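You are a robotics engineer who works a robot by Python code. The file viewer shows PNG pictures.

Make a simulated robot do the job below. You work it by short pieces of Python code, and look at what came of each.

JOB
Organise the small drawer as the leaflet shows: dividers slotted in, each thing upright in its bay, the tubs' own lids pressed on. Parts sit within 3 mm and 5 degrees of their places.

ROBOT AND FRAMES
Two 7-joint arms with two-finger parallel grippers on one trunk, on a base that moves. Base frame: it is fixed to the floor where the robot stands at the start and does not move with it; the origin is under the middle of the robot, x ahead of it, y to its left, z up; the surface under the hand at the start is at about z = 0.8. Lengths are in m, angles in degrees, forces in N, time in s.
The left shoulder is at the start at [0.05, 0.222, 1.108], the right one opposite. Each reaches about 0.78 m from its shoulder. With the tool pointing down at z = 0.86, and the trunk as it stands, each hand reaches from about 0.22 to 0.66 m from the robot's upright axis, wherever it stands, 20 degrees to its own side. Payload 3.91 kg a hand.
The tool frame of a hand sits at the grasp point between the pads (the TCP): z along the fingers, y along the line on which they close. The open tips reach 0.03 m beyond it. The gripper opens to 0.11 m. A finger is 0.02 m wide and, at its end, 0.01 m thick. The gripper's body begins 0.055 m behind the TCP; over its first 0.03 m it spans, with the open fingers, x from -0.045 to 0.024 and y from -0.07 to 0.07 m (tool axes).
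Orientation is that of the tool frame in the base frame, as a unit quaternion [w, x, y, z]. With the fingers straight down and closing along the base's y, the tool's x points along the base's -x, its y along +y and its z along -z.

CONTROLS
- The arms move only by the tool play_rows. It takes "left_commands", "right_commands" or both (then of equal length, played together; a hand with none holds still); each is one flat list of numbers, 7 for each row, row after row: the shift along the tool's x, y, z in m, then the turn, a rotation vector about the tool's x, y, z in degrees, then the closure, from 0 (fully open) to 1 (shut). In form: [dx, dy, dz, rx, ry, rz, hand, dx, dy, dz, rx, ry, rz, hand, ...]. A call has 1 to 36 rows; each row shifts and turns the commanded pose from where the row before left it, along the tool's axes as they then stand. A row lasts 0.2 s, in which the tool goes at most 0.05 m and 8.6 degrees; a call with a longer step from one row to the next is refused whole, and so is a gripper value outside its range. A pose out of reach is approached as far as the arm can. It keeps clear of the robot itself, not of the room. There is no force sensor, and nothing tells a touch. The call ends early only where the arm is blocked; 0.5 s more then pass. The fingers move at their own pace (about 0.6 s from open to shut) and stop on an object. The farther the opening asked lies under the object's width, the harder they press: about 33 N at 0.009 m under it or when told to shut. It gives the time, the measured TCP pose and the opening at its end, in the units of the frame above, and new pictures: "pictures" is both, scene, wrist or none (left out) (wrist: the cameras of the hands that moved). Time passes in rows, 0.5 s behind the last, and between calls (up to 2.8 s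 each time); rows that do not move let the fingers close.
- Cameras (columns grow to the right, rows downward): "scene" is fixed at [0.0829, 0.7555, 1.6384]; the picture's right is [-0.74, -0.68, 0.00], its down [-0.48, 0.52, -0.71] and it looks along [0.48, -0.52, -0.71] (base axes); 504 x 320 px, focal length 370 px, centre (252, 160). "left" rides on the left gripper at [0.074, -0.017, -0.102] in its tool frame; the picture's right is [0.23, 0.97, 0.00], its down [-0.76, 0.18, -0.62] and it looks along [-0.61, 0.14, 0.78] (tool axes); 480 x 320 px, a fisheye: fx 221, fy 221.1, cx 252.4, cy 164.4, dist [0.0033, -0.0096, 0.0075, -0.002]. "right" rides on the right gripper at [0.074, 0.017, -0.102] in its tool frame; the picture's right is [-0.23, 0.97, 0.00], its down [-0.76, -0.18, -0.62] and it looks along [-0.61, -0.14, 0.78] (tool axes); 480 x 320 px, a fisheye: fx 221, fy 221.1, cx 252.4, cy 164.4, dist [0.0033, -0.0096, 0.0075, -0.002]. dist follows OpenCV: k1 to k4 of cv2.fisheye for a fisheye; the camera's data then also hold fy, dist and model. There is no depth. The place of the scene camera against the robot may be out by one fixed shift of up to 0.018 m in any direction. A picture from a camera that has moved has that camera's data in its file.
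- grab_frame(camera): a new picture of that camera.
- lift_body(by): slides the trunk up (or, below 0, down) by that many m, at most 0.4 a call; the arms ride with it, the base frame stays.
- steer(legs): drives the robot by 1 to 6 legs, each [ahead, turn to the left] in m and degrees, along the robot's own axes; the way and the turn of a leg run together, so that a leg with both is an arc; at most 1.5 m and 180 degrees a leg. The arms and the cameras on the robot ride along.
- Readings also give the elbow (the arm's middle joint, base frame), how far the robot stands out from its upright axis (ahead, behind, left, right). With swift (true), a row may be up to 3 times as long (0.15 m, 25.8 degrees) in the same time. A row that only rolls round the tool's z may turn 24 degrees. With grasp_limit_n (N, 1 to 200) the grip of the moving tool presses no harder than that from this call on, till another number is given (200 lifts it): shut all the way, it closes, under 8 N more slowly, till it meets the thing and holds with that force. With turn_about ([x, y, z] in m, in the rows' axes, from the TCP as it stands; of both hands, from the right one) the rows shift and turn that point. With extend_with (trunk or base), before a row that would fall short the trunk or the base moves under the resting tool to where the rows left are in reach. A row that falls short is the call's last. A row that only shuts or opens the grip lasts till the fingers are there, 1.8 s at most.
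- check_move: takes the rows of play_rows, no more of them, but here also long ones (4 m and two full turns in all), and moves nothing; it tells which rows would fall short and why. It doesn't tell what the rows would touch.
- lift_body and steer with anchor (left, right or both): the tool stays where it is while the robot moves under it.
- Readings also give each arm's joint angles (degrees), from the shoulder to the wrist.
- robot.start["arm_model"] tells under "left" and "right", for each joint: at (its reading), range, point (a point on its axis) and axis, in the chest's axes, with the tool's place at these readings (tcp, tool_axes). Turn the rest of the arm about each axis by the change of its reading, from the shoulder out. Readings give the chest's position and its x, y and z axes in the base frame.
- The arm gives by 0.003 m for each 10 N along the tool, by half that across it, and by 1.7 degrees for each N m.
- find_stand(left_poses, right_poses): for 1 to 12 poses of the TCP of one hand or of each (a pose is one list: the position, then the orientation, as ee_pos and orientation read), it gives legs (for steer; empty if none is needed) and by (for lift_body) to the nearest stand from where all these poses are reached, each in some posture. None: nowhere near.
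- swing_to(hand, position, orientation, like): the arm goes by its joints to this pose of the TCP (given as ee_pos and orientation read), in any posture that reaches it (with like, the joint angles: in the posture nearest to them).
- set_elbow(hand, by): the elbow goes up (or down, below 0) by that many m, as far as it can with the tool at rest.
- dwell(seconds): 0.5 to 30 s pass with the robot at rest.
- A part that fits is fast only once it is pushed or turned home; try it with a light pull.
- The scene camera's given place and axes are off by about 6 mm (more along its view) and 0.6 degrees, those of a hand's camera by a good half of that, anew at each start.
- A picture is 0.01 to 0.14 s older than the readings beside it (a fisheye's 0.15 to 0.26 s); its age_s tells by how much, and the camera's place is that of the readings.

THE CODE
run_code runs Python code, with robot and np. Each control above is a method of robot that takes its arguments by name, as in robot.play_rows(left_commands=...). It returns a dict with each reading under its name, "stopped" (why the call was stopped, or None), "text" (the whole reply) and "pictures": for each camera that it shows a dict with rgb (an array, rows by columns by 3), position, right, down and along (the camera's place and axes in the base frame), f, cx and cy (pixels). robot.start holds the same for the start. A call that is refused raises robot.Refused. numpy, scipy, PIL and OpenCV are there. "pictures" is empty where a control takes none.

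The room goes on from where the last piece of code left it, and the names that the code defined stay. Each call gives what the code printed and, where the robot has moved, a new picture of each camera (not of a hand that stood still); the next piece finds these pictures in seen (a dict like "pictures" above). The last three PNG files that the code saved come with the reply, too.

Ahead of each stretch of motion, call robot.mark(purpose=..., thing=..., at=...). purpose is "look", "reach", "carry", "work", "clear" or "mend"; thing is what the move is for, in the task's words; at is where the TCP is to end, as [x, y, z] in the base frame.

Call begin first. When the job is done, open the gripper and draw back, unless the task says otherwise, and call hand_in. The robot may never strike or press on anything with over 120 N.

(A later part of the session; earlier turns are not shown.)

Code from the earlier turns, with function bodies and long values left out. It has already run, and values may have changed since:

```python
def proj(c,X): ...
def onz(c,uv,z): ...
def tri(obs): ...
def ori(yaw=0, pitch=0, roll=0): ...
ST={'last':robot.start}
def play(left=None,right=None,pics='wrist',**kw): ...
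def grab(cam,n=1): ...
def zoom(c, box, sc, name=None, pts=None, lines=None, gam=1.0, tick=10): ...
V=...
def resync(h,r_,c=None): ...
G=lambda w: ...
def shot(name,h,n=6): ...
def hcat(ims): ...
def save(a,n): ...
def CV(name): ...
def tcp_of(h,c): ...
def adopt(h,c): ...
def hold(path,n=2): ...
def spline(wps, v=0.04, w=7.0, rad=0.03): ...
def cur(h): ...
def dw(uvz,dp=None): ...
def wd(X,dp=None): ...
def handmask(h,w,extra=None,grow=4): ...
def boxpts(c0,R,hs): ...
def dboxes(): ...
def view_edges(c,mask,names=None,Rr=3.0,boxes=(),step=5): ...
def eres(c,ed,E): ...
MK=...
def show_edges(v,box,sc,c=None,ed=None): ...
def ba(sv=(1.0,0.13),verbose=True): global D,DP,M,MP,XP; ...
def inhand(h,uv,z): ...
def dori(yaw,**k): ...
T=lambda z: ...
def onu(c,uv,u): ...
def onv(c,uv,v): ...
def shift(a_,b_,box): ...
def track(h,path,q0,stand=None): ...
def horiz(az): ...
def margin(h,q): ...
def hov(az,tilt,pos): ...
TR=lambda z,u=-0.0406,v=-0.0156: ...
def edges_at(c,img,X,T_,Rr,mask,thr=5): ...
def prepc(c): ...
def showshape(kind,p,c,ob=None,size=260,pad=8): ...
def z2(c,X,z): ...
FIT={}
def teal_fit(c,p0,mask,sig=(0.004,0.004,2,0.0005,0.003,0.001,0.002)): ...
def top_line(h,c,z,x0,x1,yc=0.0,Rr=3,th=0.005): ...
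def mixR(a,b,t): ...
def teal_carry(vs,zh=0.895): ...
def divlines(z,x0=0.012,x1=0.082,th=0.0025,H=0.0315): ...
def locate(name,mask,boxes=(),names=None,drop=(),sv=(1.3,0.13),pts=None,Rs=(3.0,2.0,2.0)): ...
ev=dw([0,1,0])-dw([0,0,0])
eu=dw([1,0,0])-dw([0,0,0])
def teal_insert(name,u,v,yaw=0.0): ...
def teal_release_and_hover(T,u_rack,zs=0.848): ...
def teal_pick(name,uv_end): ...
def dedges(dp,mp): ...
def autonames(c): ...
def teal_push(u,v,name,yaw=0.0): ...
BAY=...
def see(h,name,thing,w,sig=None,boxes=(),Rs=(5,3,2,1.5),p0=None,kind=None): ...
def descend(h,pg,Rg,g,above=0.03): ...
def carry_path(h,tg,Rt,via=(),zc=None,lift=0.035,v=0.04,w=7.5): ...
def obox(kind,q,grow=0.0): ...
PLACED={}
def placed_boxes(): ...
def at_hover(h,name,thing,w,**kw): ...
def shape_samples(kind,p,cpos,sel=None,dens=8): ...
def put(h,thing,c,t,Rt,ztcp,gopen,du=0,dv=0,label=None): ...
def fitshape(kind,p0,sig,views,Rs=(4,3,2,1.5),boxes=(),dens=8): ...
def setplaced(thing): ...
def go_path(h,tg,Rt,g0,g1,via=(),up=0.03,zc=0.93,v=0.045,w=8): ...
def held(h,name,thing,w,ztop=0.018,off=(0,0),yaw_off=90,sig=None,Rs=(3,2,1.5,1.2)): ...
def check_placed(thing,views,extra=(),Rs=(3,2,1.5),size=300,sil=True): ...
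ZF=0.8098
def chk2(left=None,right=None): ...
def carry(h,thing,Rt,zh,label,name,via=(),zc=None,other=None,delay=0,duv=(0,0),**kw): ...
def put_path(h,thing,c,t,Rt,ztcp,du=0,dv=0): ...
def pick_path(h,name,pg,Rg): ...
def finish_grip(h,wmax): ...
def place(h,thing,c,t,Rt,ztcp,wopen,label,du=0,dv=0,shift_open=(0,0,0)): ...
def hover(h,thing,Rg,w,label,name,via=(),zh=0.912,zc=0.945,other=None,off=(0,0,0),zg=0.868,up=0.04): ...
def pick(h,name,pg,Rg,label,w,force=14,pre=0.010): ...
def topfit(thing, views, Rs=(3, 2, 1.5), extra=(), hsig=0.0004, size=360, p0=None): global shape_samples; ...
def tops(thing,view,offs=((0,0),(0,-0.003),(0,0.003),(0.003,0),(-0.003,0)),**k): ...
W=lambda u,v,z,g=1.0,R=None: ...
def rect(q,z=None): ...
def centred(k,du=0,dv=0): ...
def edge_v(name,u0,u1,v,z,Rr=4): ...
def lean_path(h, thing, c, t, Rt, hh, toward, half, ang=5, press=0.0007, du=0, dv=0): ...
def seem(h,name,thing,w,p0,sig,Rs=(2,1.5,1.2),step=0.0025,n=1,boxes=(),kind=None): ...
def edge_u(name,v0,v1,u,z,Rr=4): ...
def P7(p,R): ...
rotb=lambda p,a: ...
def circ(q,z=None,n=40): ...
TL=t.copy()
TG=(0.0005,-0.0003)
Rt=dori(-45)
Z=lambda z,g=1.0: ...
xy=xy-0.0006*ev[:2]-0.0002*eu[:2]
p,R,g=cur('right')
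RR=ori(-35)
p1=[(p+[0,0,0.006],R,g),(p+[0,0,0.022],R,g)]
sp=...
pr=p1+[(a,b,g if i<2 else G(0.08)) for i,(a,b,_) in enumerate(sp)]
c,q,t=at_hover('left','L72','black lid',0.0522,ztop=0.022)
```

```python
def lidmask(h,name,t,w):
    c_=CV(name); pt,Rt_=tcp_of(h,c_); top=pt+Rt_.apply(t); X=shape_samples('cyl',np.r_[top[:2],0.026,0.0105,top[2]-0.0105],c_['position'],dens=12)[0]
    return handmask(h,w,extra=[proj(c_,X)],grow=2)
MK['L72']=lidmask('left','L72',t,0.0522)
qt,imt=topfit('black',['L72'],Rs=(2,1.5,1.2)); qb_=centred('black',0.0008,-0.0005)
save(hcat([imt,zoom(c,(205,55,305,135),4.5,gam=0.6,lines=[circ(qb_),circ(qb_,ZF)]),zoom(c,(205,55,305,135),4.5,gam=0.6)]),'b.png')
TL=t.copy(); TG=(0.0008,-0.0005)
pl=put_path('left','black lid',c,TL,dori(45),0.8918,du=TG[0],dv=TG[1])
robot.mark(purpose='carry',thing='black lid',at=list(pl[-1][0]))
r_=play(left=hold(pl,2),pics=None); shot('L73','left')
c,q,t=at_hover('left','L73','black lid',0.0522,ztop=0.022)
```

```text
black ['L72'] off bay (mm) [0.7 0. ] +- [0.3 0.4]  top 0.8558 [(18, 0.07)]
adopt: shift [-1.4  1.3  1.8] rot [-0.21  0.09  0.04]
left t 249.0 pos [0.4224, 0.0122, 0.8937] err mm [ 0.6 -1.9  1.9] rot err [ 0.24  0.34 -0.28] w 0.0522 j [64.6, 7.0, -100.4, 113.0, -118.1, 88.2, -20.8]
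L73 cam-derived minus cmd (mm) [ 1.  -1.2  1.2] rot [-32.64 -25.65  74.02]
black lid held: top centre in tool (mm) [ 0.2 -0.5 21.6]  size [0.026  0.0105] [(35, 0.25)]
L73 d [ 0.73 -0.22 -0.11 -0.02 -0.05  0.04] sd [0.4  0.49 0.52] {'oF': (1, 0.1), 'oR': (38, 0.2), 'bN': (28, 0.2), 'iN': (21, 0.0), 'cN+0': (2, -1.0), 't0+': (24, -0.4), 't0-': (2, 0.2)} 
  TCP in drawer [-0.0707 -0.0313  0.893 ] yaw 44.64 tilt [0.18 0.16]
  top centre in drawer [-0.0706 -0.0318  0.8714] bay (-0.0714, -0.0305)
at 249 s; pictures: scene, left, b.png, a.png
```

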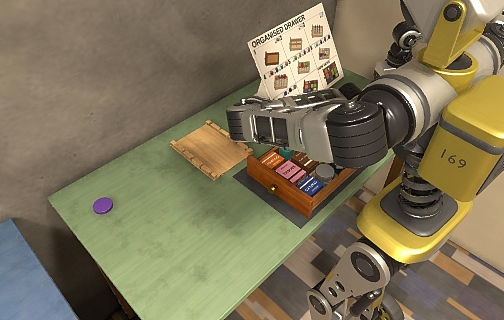

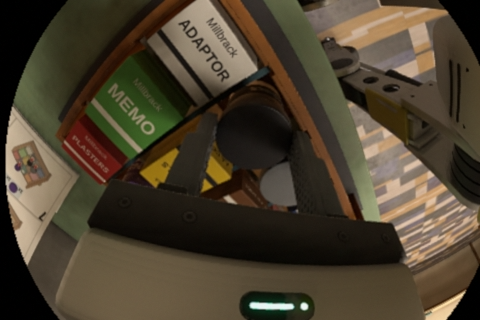

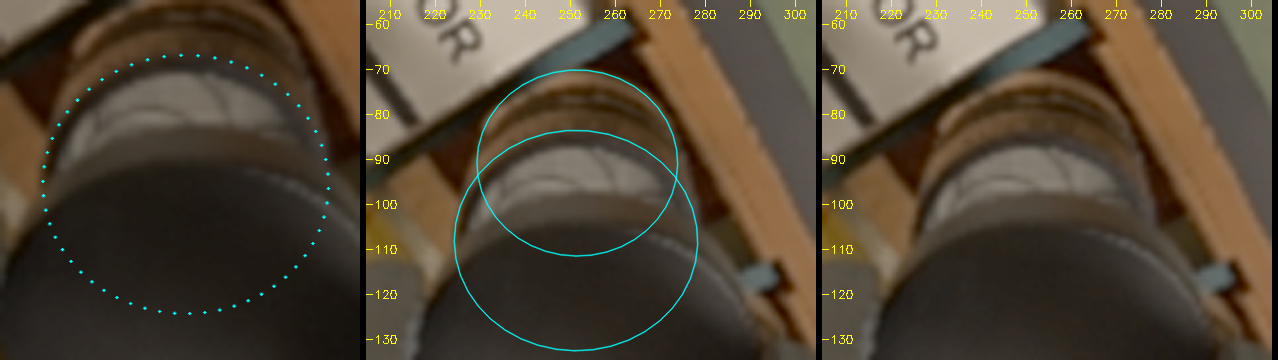

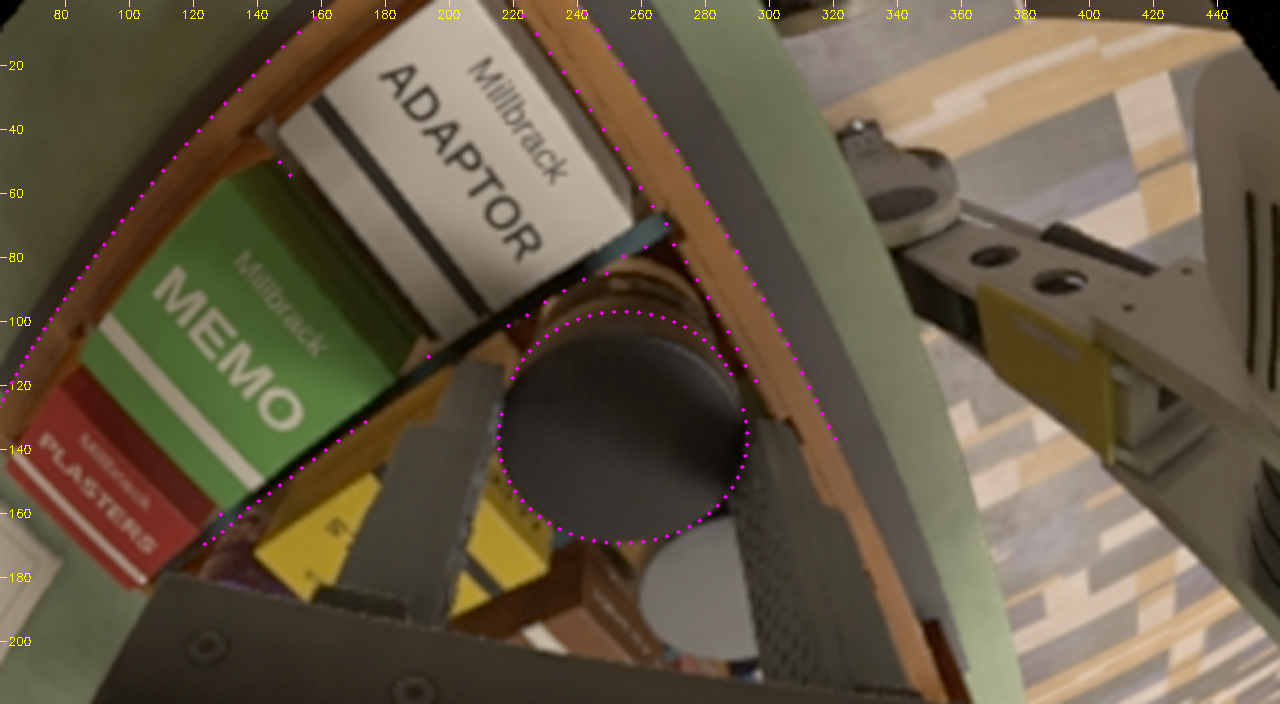

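```python
adopt('left',c); p,R,g=cur('left'); Rt=dori(45); xy=(dw([BAY['black'][0]+0.0007,BAY['black'][1]-0.0005,0])-Rt.apply(TL))[:2]; print((xy-p[:2])*1000)
robot.mark(purpose='work',thing='black lid',at=list(Z(0.885)[0]))
r_=play(left=[Z(0.890),Z(0.8865),Z(0.8825),Z(0.879),Z(0.875)],pics=None); shot('L74','left')
c,q,t=at_hover('left','L74','black lid',0.0522,ztop=0.022)
```

```text
adopt: shift [ 0.4 -0.9  1.2] rot [ 0.18  0.16 -0.36]
[-0.5162  0.9436]
left t 250.5 pos [0.4216, 0.0132, 0.8815] err mm [-0.1 -0.9  6.5] rot err [-0.58 -0.1  -0.02] w 0.052 j [63.6, 7.3, -101.7, 112.3, -120.1, 86.6, -20.8]
L74 cam-derived minus cmd (mm) [-0.3 -0.6  7.1] rot [-31.95 -25.79  73.82]
black lid held: top centre in tool (mm) [ 0.1 -0.5 19.2]  size [0.0263 0.0106] [(40, 0.22)]
L74 d [ 0.96  2.16 -1.94  0.01 -0.03  0.18] sd [0.4  0.63 0.56] {'oF': (1, -0.6), 'oR': (39, -0.2), 'bN': (27, -0.3), 'iN': (12, -0.2), 'cN+0': (15, 1.6), 't0+': (16, 0.1), 't0-': (1, 0.8)} 
  TCP in drawer [-0.0716 -0.0311  0.8845] yaw 44.63 tilt [-0.43  0.04]
  top centre in drawer [-0.0714 -0.0317  0.8652] bay (-0.0714, -0.0305)
at 250 s; pictures: scene, left, a.png
```

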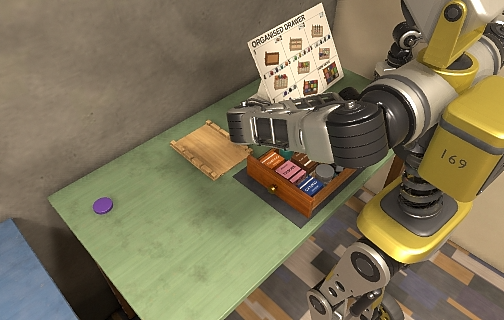

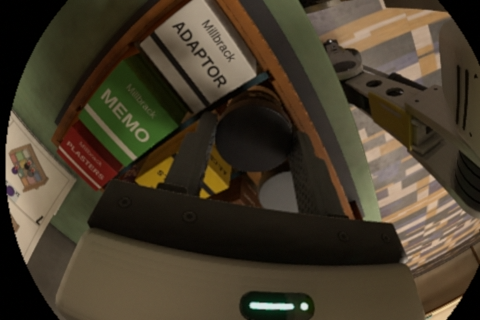

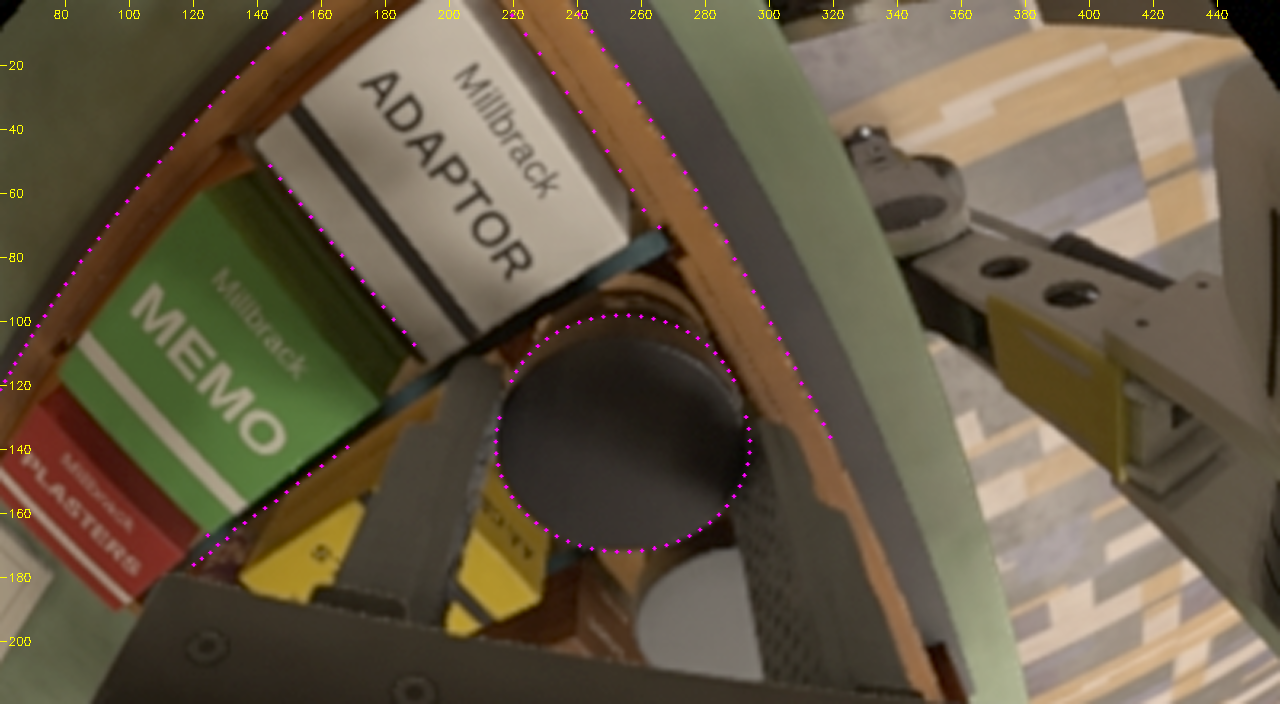

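```python
TL2=t.copy()
robot.mark(purpose='work',thing='black lid',at=list(Z(0.889)[0]))
r_=play(left=hold([Z(0.880),Z(0.885),Z(0.8895)],1),pics=None); shot('L75','left')
q,t=held('left','L75','black lid',0.0522,ztop=0.0192)
c=locate('L75',lidmask('left','L75',t,0.0522),boxes=placed_boxes(),names=autonames(CV('L75')),drop=('cN+0',))
pt,Rt_=tcp_of('left',c); print(wd(pt+Rt_.apply(t)))
save(hcat([zoom(CV(n),(205,60,305,140),4.2,gam=0.55) for n in('L73','L74','L75')]),'a.png')
```

```text
left t 251.3 pos [0.4219, 0.0139, 0.8888] err mm [ 0.2 -0.2 -0.7] rot err [-0.21 -0.08  0.19] w 0.052 j [64.2, 7.4, -101.1, 113.1, -119.3, 87.5, -20.1]
L75 cam-derived minus cmd (mm) [ 1.3  0.7 -0.5] rot [-32.35 -25.71  73.55]
black lid held: top centre in tool (mm) [ 0.3 -0.4 17.2]  size [0.0262 0.0106] [(43, 0.21)]
L75 d [ 0.49 -2.9   2.81  0.02 -0.01 -0.  ] sd [0.35 0.51 0.5 ] {'oF': (1, -0.1), 'oN': (25, 0.1), 'oR': (38, -0.1), 'iN': (21, -0.0), 't0+': (26, -0.3), 't0-': (2, 0.4), 't1+': (1, 1.1)} 
  TCP in drawer [-0.0707 -0.0301  0.8848] yaw 45.09 tilt [-0.16 -0.03]
[-0.0706 -0.0306  0.8676]
at 251 s; pictures: scene, left, a.png
```

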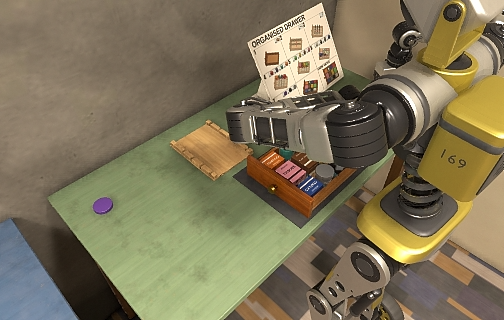

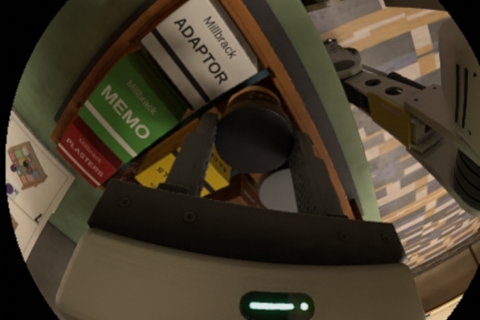

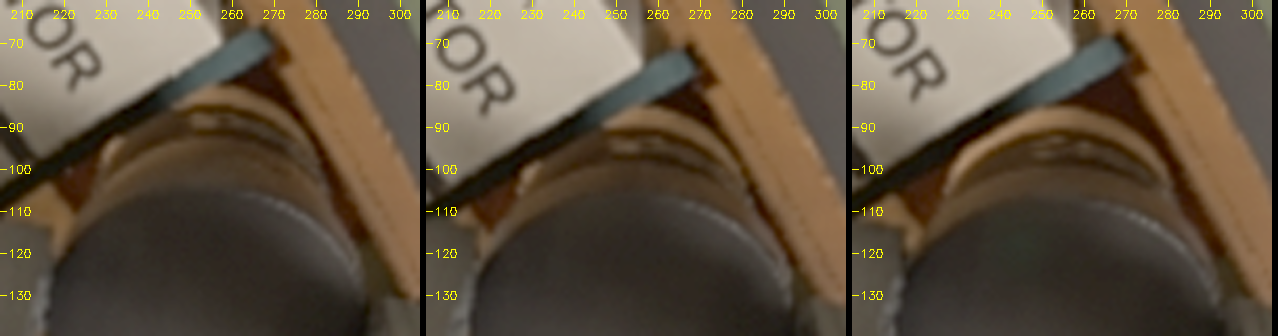

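```python
xy=xy-0.0005*eu[:2]
robot.mark(purpose='carry',thing='black tub with its lid',at=list(Z(0.881)[0]))
r_=play(left=[Z(0.885),Z(0.8808)],pics=None)
robot.mark(purpose='clear',thing='black lid',at=list(Z(0.925)[0]))
r_=play(left=[Z(0.8808,G(0.0563))],pics=None)
PLACED['black']=centred('black'); PLACED['black'][2:4]=[0.026,0.0532]
p,R,g=cur('left')
r_=play(left=hold([(p+[0,0,0.006],R,g),(p+[0,0,0.024],R,g),(p+[0.004,0.008,0.045],R,g)],1),pics=None); shot('L76','left')
c=locate('L76',handmask('left',0.0563),boxes=placed_boxes(),names=autonames(CV('L76')),drop=('cN+0',))
L=[rect(centred(k)) for k in('pink','brown','yellow','white','green','orange','red','blue')]+[circ(centred(k)) for k in('black','teal','purple','grey')]
save(zoom(c,(50,0,380,220),3.8,gam=0.65,lines=L,tick=20),'a.png')
fp=FIT['purple lid']
for hd,pit in((-30,10),(-33,10),(-33,8),(-36,8),(-33,12)):
    st=(0.1895,0.0835,hd,0.1265)
    test=spline([cur('left'),(np.array([0.62,0.27,0.935]),ori(38,pit*0.6),0),(np.array([fp[0],fp[1],0.885]),ori(35,pit),0),(np.array([fp[0],fp[1],0.834]),ori(35,pit),0)],v=0.04)
    print(hd,pit,track('left',test,[60,25,-95,125,-115,88,-15],st))
r_=robot.find_stand(left_poses=[P7([fp[0],fp[1],0.834],ori(35,10)),P7([fp[0],fp[1],0.885],ori(35,10)),P7(dw([0.0714,-0.0305,0.88]),dori(43,pitch=10))]); print(r_['text'])
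```

```text
left t 252.1 pos [0.4225, 0.0127, 0.8817] err mm [ 1.3 -1.4  0.9] rot err [-0.21 -0.08  0.23] w 0.052 j [63.6, 7.2, -101.8, 112.4, -120.3, 86.8, -20.3]
left t 252.9 pos [0.4224, 0.013, 0.88] err mm [ 1.2 -1.1 -0.8] rot err [0.13 0.3  0.34] w 0.0568 j [63.5, 7.2, -101.9, 112.0, -120.0, 86.7, -20.5]
left t 254.0 pos [0.4261, 0.0207, 0.9257] err mm [ 0.9 -1.4 -0.1] rot err [0.13 0.3  0.34] w 0.0568 j [67.7, 8.9, -97.1, 117.4, -114.2, 91.0, -19.3]
L76 cam-derived minus cmd (mm) [ 3.8 -1.4 -1.8] rot [-32.52 -25.58  73.57]
L76 d [ 2.6   0.33 -0.37  0.04 -0.04  0.09] sd [0.47 0.55 0.5 ] {'oF': (5, 0.1), 'oN': (28, 0.1), 'oR': (32, 0.2), 'iN': (23, -0.1), 'cN+2': (1, -0.3), 'cN+3': (4, -0.8), 't0+': (24, -0.4), 't0-': (34, 0.2), 't1+': (1, 0.8), 't1-': (1, 0.2)} 
  TCP in drawer [-0.0666 -0.0222  0.9244] yaw 45.03 tilt [-0.02  0.13]
-30 10 (array([  52.,   64.,  -97.,   18.,  -56.,   53., -167.]), np.float64(0.0001))
-33 10 (array([  46.,   69.,  -91.,   23.,  -57.,   51., -166.]), np.float64(0.0077))
-33 8 (array([  38.,   64.,  -52.,   15.,  -86.,   60., -169.]), np.float64(0.0075))
-36 8 (array([  28.,   68.,  -44.,   17.,  -85.,   59., -169.]), np.float64(0.0153))
-33 12 (array([  46.,   72.,  -92.,   30.,  -59.,   47., -162.]), np.float64(0.0079))
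legs: [[0.0, -71.6], [-0.2372, 0.0], [0.0, 11.6]]
by: -0.2
at 254 s; pictures: scene, left, a.png
```

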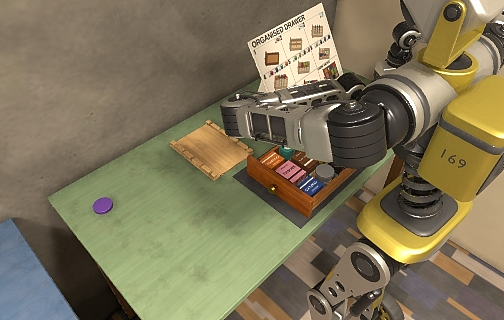

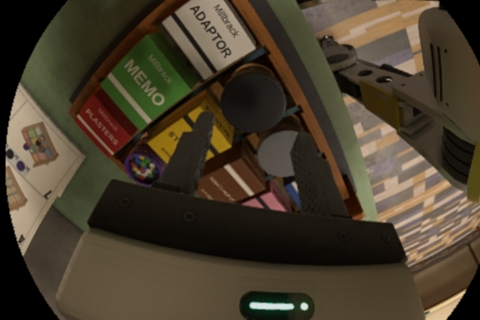

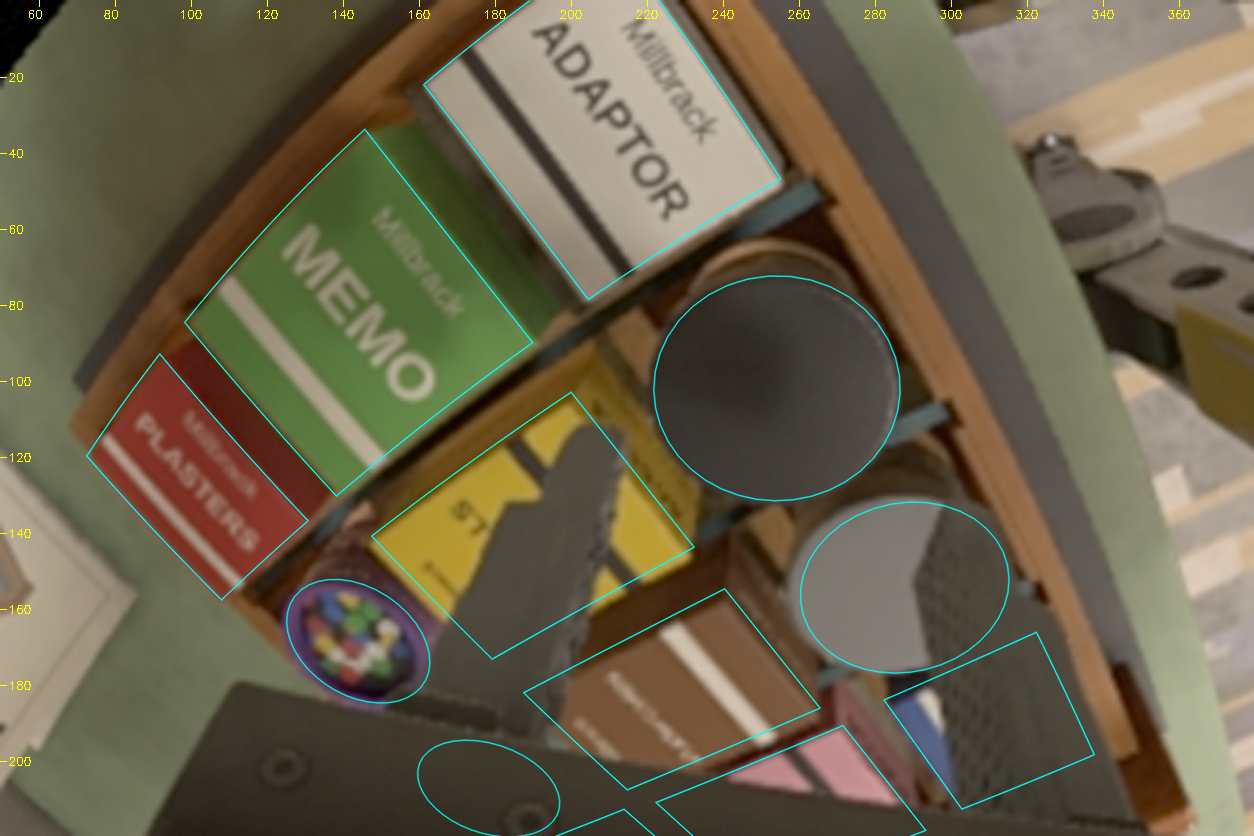

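```python
for hd in(-20,-25,-30):
  for yw in(43,55):
    for pit in(12,15,18):
      st=(0.1895,0.0835,hd,0.1265)
      test=spline([cur('left'),(np.array([0.62,0.27,0.935]),ori(yw,pit*0.6),0),(np.array([fp[0],fp[1],0.885]),ori(yw,pit),0),(np.array([fp[0],fp[1],0.834]),ori(yw,pit),0)],v=0.04)
      q_,e_=track('left',test,[66,22,-97,125,-115,88,-15],st)
      if e_<0.002: print(hd,yw,pit,q_,e_)
print(ori(43,12).apply([0,0,1]))
```

```text
-20 43 15 [  60.   49.  -93.   13.  -76.   52. -153.] 0.0002
-20 43 18 [  61.   55.  -97.   27.  -81.   47. -143.] 0.0003
-20 55 18 [  61.   51.  -94.   20.  -85.   51. -132.] 0.0003
-25 43 12 [  57.   56.  -96.   15.  -67.   53. -156.] 0.0003
-25 43 15 [  59.   62.  -99.   28.  -72.   48. -147.] 0.0003
-25 43 18 [  60.   65. -101.   35.  -77.   43. -140.] 0.0002
-25 55 12 [  57.   52.  -93.    8.  -70.   56. -146.] 0.0014
-25 55 15 [  58.   59.  -96.   24.  -76.   51. -134.] 0.0003
-25 55 18 [  59.   62.  -99.   31.  -81.   48. -127.] 0.0002
-30 43 12 [  55.   67. -103.   26.  -59.   49. -153.] 0.0002
-30 43 15 [  57.   70. -105.   34.  -64.   44. -146.] 0.0003
-30 43 18 [  59.   73. -107.   40.  -70.   40. -140.] 0.0002
-30 55 12 [  55.   65. -100.   23.  -63.   52. -140.] 0.0003
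-30 55 15 [  56.   68. -102.   31.  -69.   47. -133.] 0.0002
-30 55 18 [  58.   70. -104.   37.  -75.   44. -126.] 0.0002
[ 0.1521  0.1418 -0.9781]
at 254 s; pictures: none, as the robot has not moved
```

```python
robot.mark(purpose='reach',thing='purple lid',at=[fp[0],fp[1],0.834])
r_=robot.steer(legs=[[0.01,-22.0]],anchor='left'); ST['last']=r_; print(r_['text'])
cl=grab('left',6); cr=grab('right',6)
resync('left',r_,cl); resync('right',r_,cr); V['L77']=('left',cl); V['R53']=('right',cr)
c=locate('L77',handmask('left',0.0563),boxes=placed_boxes(),names=autonames(CV('L77')),drop=('cN+0',),Rs=(4,3,2,2))
p,R,g=cur('left'); RV=ori(43,12); gv=G(0.072); ax=RV.apply([0,0,1])
pg0=np.array([fp[0],fp[1],0.801+0.0105/2])-ax*0.027; hv=pg0+[0,0,0.05]; print(pg0)
sp=spline([(p,R,g),(np.array([0.55,0.17,0.935]),ori(43,4),g),(np.array([0.72,0.40,0.925]),ori(43,10),g),(hv+[-0.012,-0.016,0.008],RV,g),(hv,RV,g)],v=0.045)
pl=[(a,b,g if i<2 else gv) for i,(a,b,_) in enumerate(sp)]
print(len(pl),chk2(left=pl+[(pg0,RV,gv)]))
```

```text
t: 258.0
left_ee_pos: [0.4232, 0.0142, 0.9261]
left_orientation: [0.001, -0.351, 0.936, -0.004]
left_width: 0.0568
left_joint angles: [66.0, 21.4, -97.3, 128.9, -117.7, 91.9, -5.9]
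left_elbow: [0.6091, 0.236, 1.1133]
right_ee_pos: [0.3114, -0.3218, 0.9595]
right_orientation: [-0.001, 0.453, 0.891, 0.001]
right_width: 0.0801
right_joint angles: [102.2, 87.6, -123.2, 135.9, -104.9, 75.3, -100.7]
right_elbow: [0.0553, -0.4235, 1.231]
trunk travel left (down, up): [-0.475, 0.008]
robot x, y, heading: [0.1989, 0.0801, -24.7]
stands out: [0.378, 0.293, 0.372, 0.582]
chest position: [0.1975, 0.0818, 1.2329]
chest axes: [[0.9089, -0.4169, 0.0005], [0.4169, 0.9089, 0.0001], [-0.0005, 0.0001, 1.0]]
stopped in leg 1: the robot was blocked; the commanded pose is now the measured one
L77 d [ 1.2   1.22  0.24 -0.01 -0.01  0.01] sd [0.46 0.57 0.53] {'oF': (4, -0.1), 'oR': (33, 0.2), 'bN': (30, 0.1), 'iN': (24, -0.1), 'cN+2': (1, -0.1), 'cN+3': (2, -0.4), 't0+': (21, -0.2), 't0-': (14, -0.2), 't1+': (1, 0.7)} 
  TCP in drawer [-0.0692 -0.0291  0.9249] yaw 43.05 tilt [-0.3  -0.25]
[0.8299 0.5522 0.8327]
17 every row is in reach
at 258 s; pictures: scene, right, left
```

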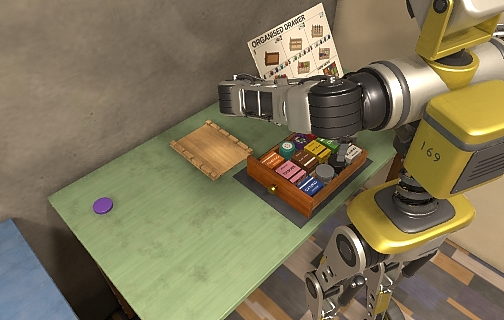

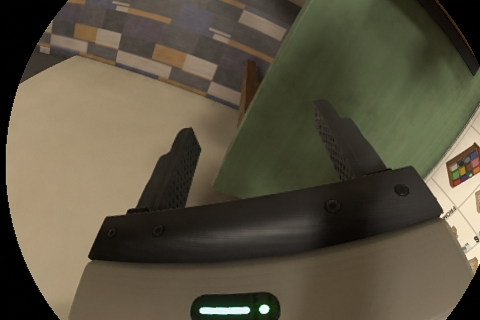

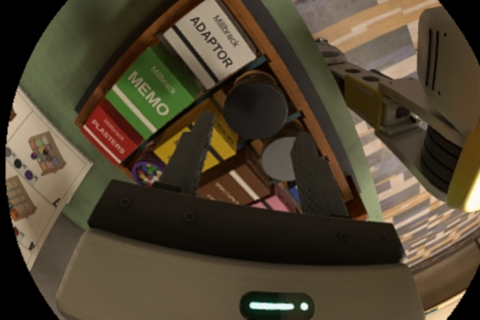

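```python
S=grab('scene',6); V['S77']=('scene',S); cs=CV('S77'); cl_=CV('L77')
save(zoom(cs,(290,130,504,320),5,gam=0.8,tick=10),'a.png')
save(zoom(cl_,(290,0,480,240),4.2,gam=0.7,tick=10),'b.png')
print('table edge (scene)',onz(cs,np.array([[300.,222],[340,186],[385,146],[260,262]]),0.801))
```

```text
table edge (scene) [[ 0.3896  0.2252  0.801 ]
 [ 0.3813  0.0419  0.801 ]
 [ 0.3686 -0.2059  0.801 ]
 [ 0.3893  0.3887  0.801 ]]
at 258 s; pictures: a.png, b.png
```

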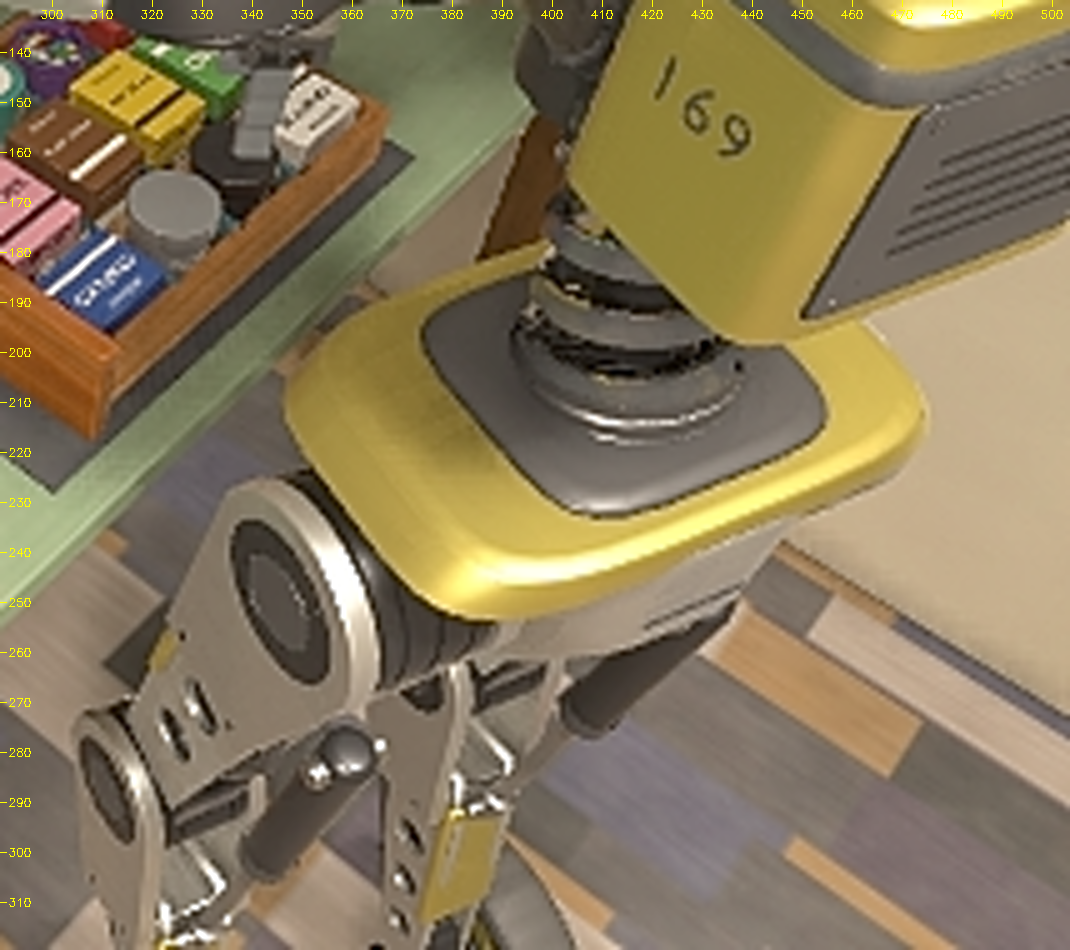

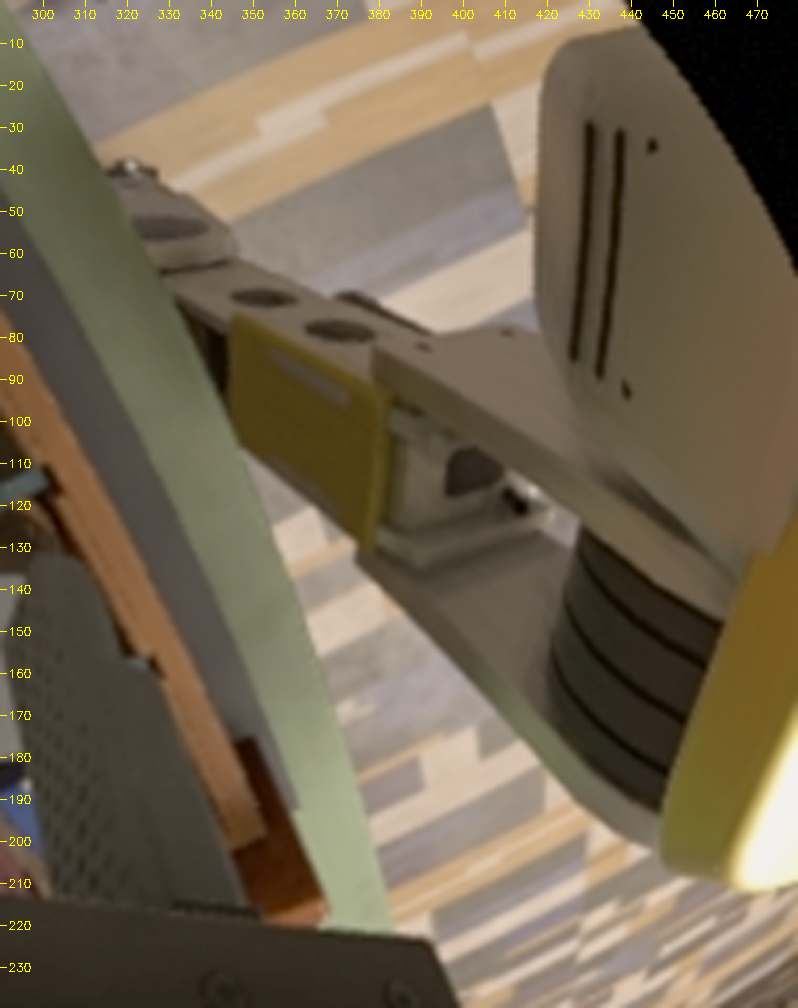

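```python
print('wall foot',onz(cs,np.array([[446.,238],[504,272]]),0.0))
print('knee disc',tri([(cs,np.array([311.,286])),(cl_,np.array([329.,54]))]))
print('yellow plate top outer corner',tri([(cs,np.array([322.,257])),(cl_,np.array([378.,130]))]))
print('hip corner',tri([(cs,np.array([348.,210])),(cl_,np.array([449.,203]))]))
print('table edge (left cam)',onz(cl_,np.array([[315.,38],[345,102],[370,168],[383,220]]),0.801))
cr_=CV('R53'); save(zoom(cr_,(0,0,480,320),2.5,gam=0.8,tick=20),'a.png')
print('right cam wall foot',onz(cr_,np.array([[78.,56],[160,80],[235,105]]),0.0),'table corner',onz(cr_,np.array([[213.,190],[305,2]]),0.801))
```

```text
wall foot [[ 0.0719 -0.7041  0.    ]
 [-0.2087 -0.7046  0.    ]]
knee disc (array([0.3021, 0.1615, 0.4303]), [array([11.3,  2.9]), array([-7.6, 11.1])])
yellow plate top outer corner (array([0.3005, 0.2215, 0.7135]), [array([1.6, 0.6]), array([-1.7,  1.7])])
hip corner (array([0.284 , 0.1924, 0.9175]), [array([-0.5, -0.1]), array([ 0.7, -0.6])])
table edge (left cam) [[0.3407 0.0023 0.801 ]
 [0.3452 0.0842 0.801 ]
 [0.349  0.2023 0.801 ]
 [0.3571 0.3607 0.801 ]]
right cam wall foot [[-0.5982 -0.6954  0.    ]
 [-0.038  -0.7087  0.    ]
 [ 0.3782 -0.7084  0.    ]] table corner [[ 0.3244 -0.5226  0.801 ]
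 [ 0.329  -0.2174  0.801 ]]
at 258 s; pictures: a.png
```

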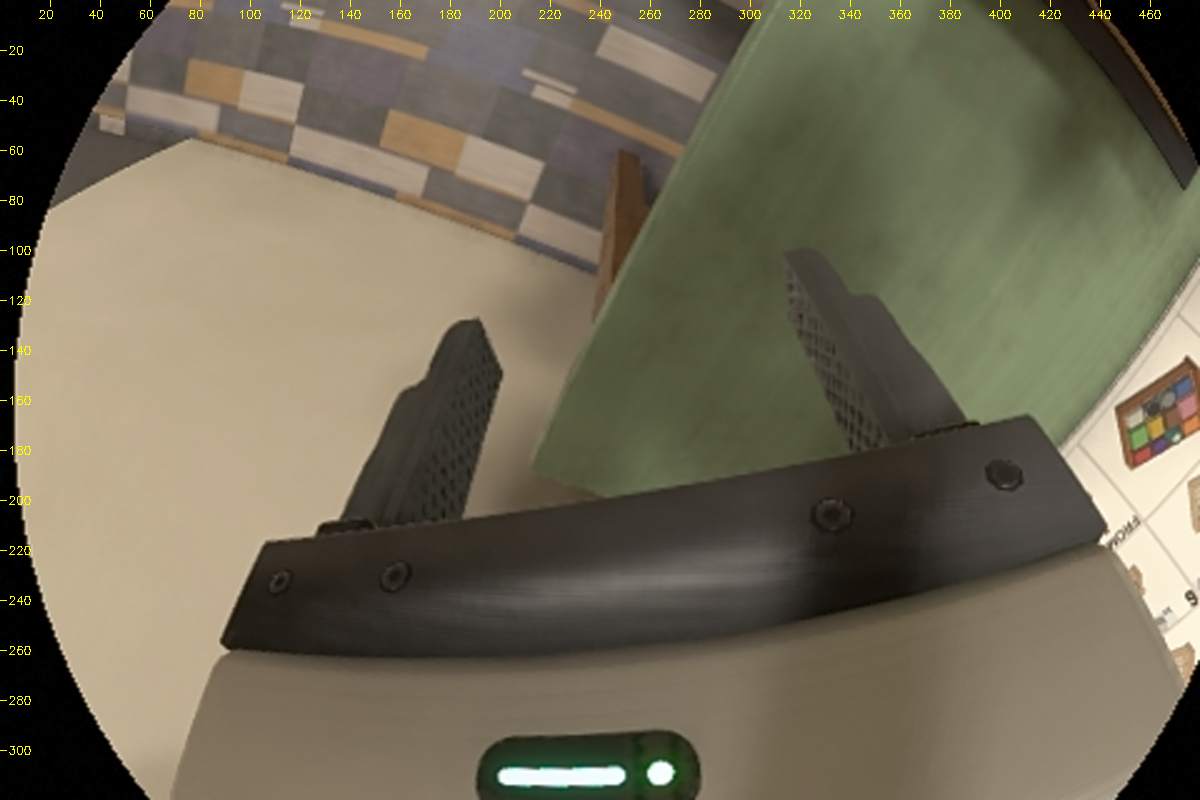

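```python
STAND=(0.1975,0.0818,-24.65,0.125)
p,R,g=cur('left'); RV=ori(43,14); ax=RV.apply([0,0,1])
pg0=np.array([fp[0],fp[1],0.801+0.0105/2])-ax*0.027; hv=pg0+[0,0,0.05]
sp=spline([(p,R,g),(np.array([0.55,0.17,0.935]),ori(43,5),g),(np.array([0.72,0.40,0.925]),ori(43,12),g),(hv+[-0.012,-0.016,0.008],RV,g),(hv,RV,g)],v=0.045)
pl=[(a,b,g if i<2 else gv) for i,(a,b,_) in enumerate(sp)]
msg=chk2(left=pl+[(pg0,RV,gv)]); print(len(pl),msg,track('left',pl+[(pg0,RV,gv)],ST['last']['left_joint angles']))
if 'every row' in msg:
    robot.mark(purpose='reach',thing='purple lid',at=list(pg0))
    r_=play(left=hold(pl),pics=None); print(r_['chest position'],r_['robot x, y, heading']); shot('L78','left')
    ppl,im=seem('left','L78','purple lid',0.072,np.r_[fp[:2],0.026,0.0105,0.801],[0.005,0.005,0.0002,0.0003,0.0015],Rs=(3,2,1.5)); save(im,'a.png')
```

```text
16 every row is in reach (array([  60.,   66., -101.,   36.,  -74.,   47., -143.]), np.float64(0.0002))
left t 261.6 pos [0.8325, 0.5515, 0.8842] err mm [ 3.3 -0.   1.8] rot err [-0.1   0.15 -0.36] w 0.0719 j [67.1, 72.5, -98.2, 45.5, -83.2, 53.4, -137.8]
[0.1975, 0.0817, 1.2334] [0.1989, 0.0801, -24.7]
L78 cam-derived minus cmd (mm) [ 1.9  0.1 -0.6] rot [-32.33 -25.87  74.1 ]
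purple lid 0.03 [0.8344 0.5577 0.026  0.0104 0.8009] [(60, 0.06)]
purple lid 0.034 [0.8345 0.5581 0.0259 0.0104 0.8005] [(60, 0.07)]
purple lid 0.034 [0.8346 0.5581 0.0259 0.0104 0.8005] [(60, 0.07)]
at 262 s; pictures: scene, left, a.png
```

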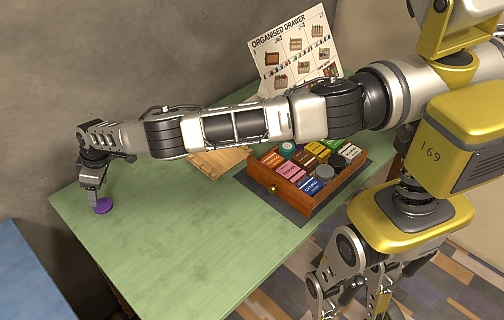

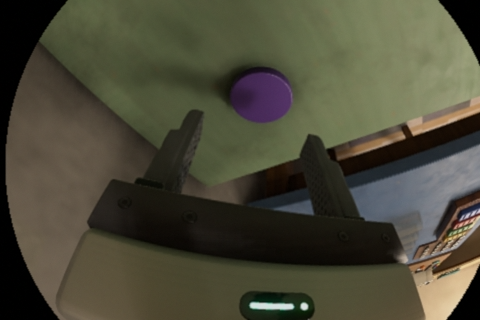

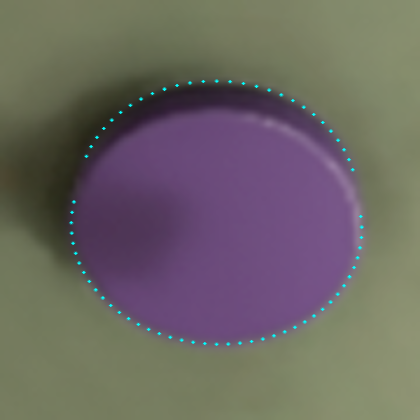

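```python
FIT['purple lid']=ppl
pg=np.array([ppl[0],ppl[1],ppl[4]+0.007])-ax*0.0263; print(pg)
res=pick('left','L78',pg,RV,'purple lid',0.052,force=33)
RT=dori(43,pitch=14); axT=RT.apply([0,0,1]); duv=wd(dw([0,0,0])-axT*0.0263)[:2]; print(duv)
res=carry('left','purple lid',RT,0.925,'purple lid','L79',via=[(0.74,0.37),(0.60,0.09)],zc=0.934,v=0.04,duv=duv)
c,q,t=at_hover('left','L79','purple lid',0.0522,ztop=0.0228)
```

```text
[0.8297 0.5534 0.8334]
adopt: shift [ 2.5 -0.3 -0.6] rot [ 0.01  0.07 -0.46]
left t 263.0 pos [0.8306, 0.5534, 0.8352] err mm [0.9 0.  1.8] rot err [ 0.01 -0.09  0.51] w 0.0617 j [58.5, 65.5, -96.7, 34.7, -76.2, 48.3, -142.5]
left t 264.1 pos [0.8305, 0.5533, 0.8353] err mm [ 0.8 -0.1  1.9] rot err [-0.09 -0.13  0.5 ] w 0.0526 j [58.5, 65.7, -96.6, 35.0, -76.2, 48.1, -142.5]
[-0.0047 -0.0043]
21 every row is in reach
left t 268.8 pos [0.5626, -0.0013, 0.9245] err mm [ 3.2 -5.5 -0.5] rot err [0.23 0.11 0.33] w 0.0526 j [73.7, 22.9, -97.0, 109.0, -114.6, 95.3, -26.0]
L79 cam-derived minus cmd (mm) [ 2.6 -4.1 -0.8] rot [-32.79 -25.61  73.6 ]
purple lid held: top centre in tool (mm) [ 1.  -0.7 22.5]  size [0.026  0.0105] [(43, 0.23)]
L79 d [ 1.54 -0.44  1.45 -0.04 -0.07 -0.01] sd [0.45 0.42 0.42] {'oF': (21, -0.5), 'oN': (10, 1.0), 'oR': (6, 0.7), 'cF+0': (10, 0.1), 'cF+1': (6, 0.3), 'cF+2': (7, -0.2), 'cN-1': (10, 0.1), 'cN-2': (7, -0.1), 'cN-3': (6, 0.2), 't0+': (14, -0.5), 't0-': (2, 0.3), 't1+': (3, -0.4), 't1-': (2, 0.1), 't2+': (1, -0.3), 't2-': (1, -1.3)} 
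  TCP in drawer [ 0.0686 -0.0368  0.9232] yaw 43.08 tilt [  9.4  -10.59]
  top centre in drawer [ 0.0724 -0.0341  0.9012] bay (0.0714, -0.0305)
at 269 s; pictures: scene, left, a.png
```

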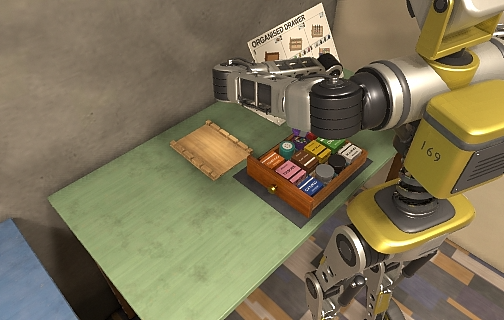

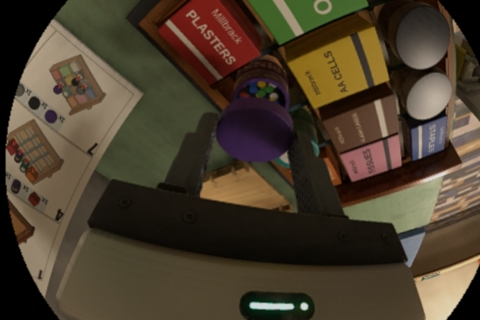

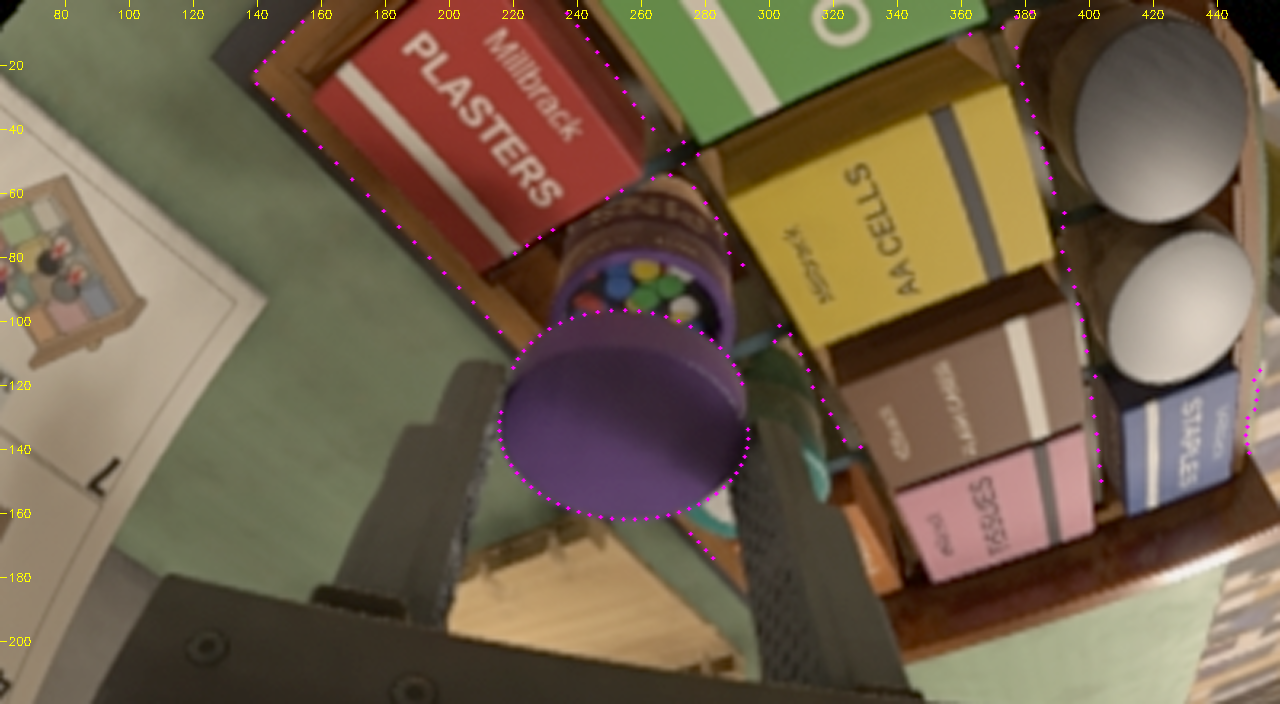

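```python
MK['L79']=lidmask('left','L79',t,0.0522)
qt,imt=tops('purple',['L79'],offs=((0,0),(0.0015,0),(0,0.0015),(-0.0015,0),(0,-0.0015)),Rs=(2,1.5,1.2))
L=[rect(centred(k)) for k in('pink','brown','yellow','white','green','orange','red','blue')]+[circ(centred(k)) for k in('black','teal','purple','grey')]
save(hcat([imt,zoom(c,(140,0,470,200),3.4,gam=0.65,lines=L,tick=20)]),'b.png')
TL=t.copy(); TG=wd([qt[0],qt[1],0])[:2]-BAY['purple']; print(TG)
if np.abs(TG).max()<0.0025:
    pl=put_path('left','purple lid',c,TL,RT,0.8918,du=TG[0],dv=TG[1])
    robot.mark(purpose='carry',thing='purple lid',at=list(pl[-1][0]))
    r_=play(left=hold(pl,2),pics=None); shot('L80','left')
    c,q,t=at_hover('left','L80','purple lid',0.0522,ztop=0.0225,off=(0.001,0))
```

```text
purple ['L79'] off bay (mm) [0.5 0.9] +- [0.3 0.4]  top 0.8559 [(25, 0.16)]
[0.0005 0.0009]
adopt: shift [ 1.8 -2.  -1.8] rot [0.24 0.01 0.13]
left t 270.3 pos [0.5618, 0.007, 0.8949] err mm [1.  0.2 3.1] rot err [-0.11 -0.27  0.31] w 0.0526 j [70.9, 23.4, -99.6, 107.7, -118.8, 92.0, -26.0]
L80 cam-derived minus cmd (mm) [0.7 0.5 2.1] rot [-32.44 -25.82  73.34]
purple lid held: top centre in tool (mm) [ 1.7 -0.6 21.5]  size [0.0261 0.0106] [(42, 0.13)]
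L80 d [ 0.1  -0.84  0.22 -0.02 -0.03  0.02] sd [0.36 0.35 0.32] {'oF': (18, -0.3), 'oN': (10, -0.7), 'oR': (9, 0.5), 'cF+0': (12, -0.2), 'cF+1': (7, 0.2), 'cN-1': (8, 0.3), 'cN-2': (1, 0.7), 'cN-3': (3, 0.6), 't0+': (19, -0.6), 't0-': (3, 0.2), 't1+': (2, 0.2)} 
  TCP in drawer [ 0.0686 -0.0319  0.8932] yaw 43.24 tilt [  9.08 -10.81]
  top centre in drawer [ 0.0717 -0.03    0.872 ] bay (0.0714, -0.0305)
at 270 s; pictures: scene, left, b.png, a.png
```

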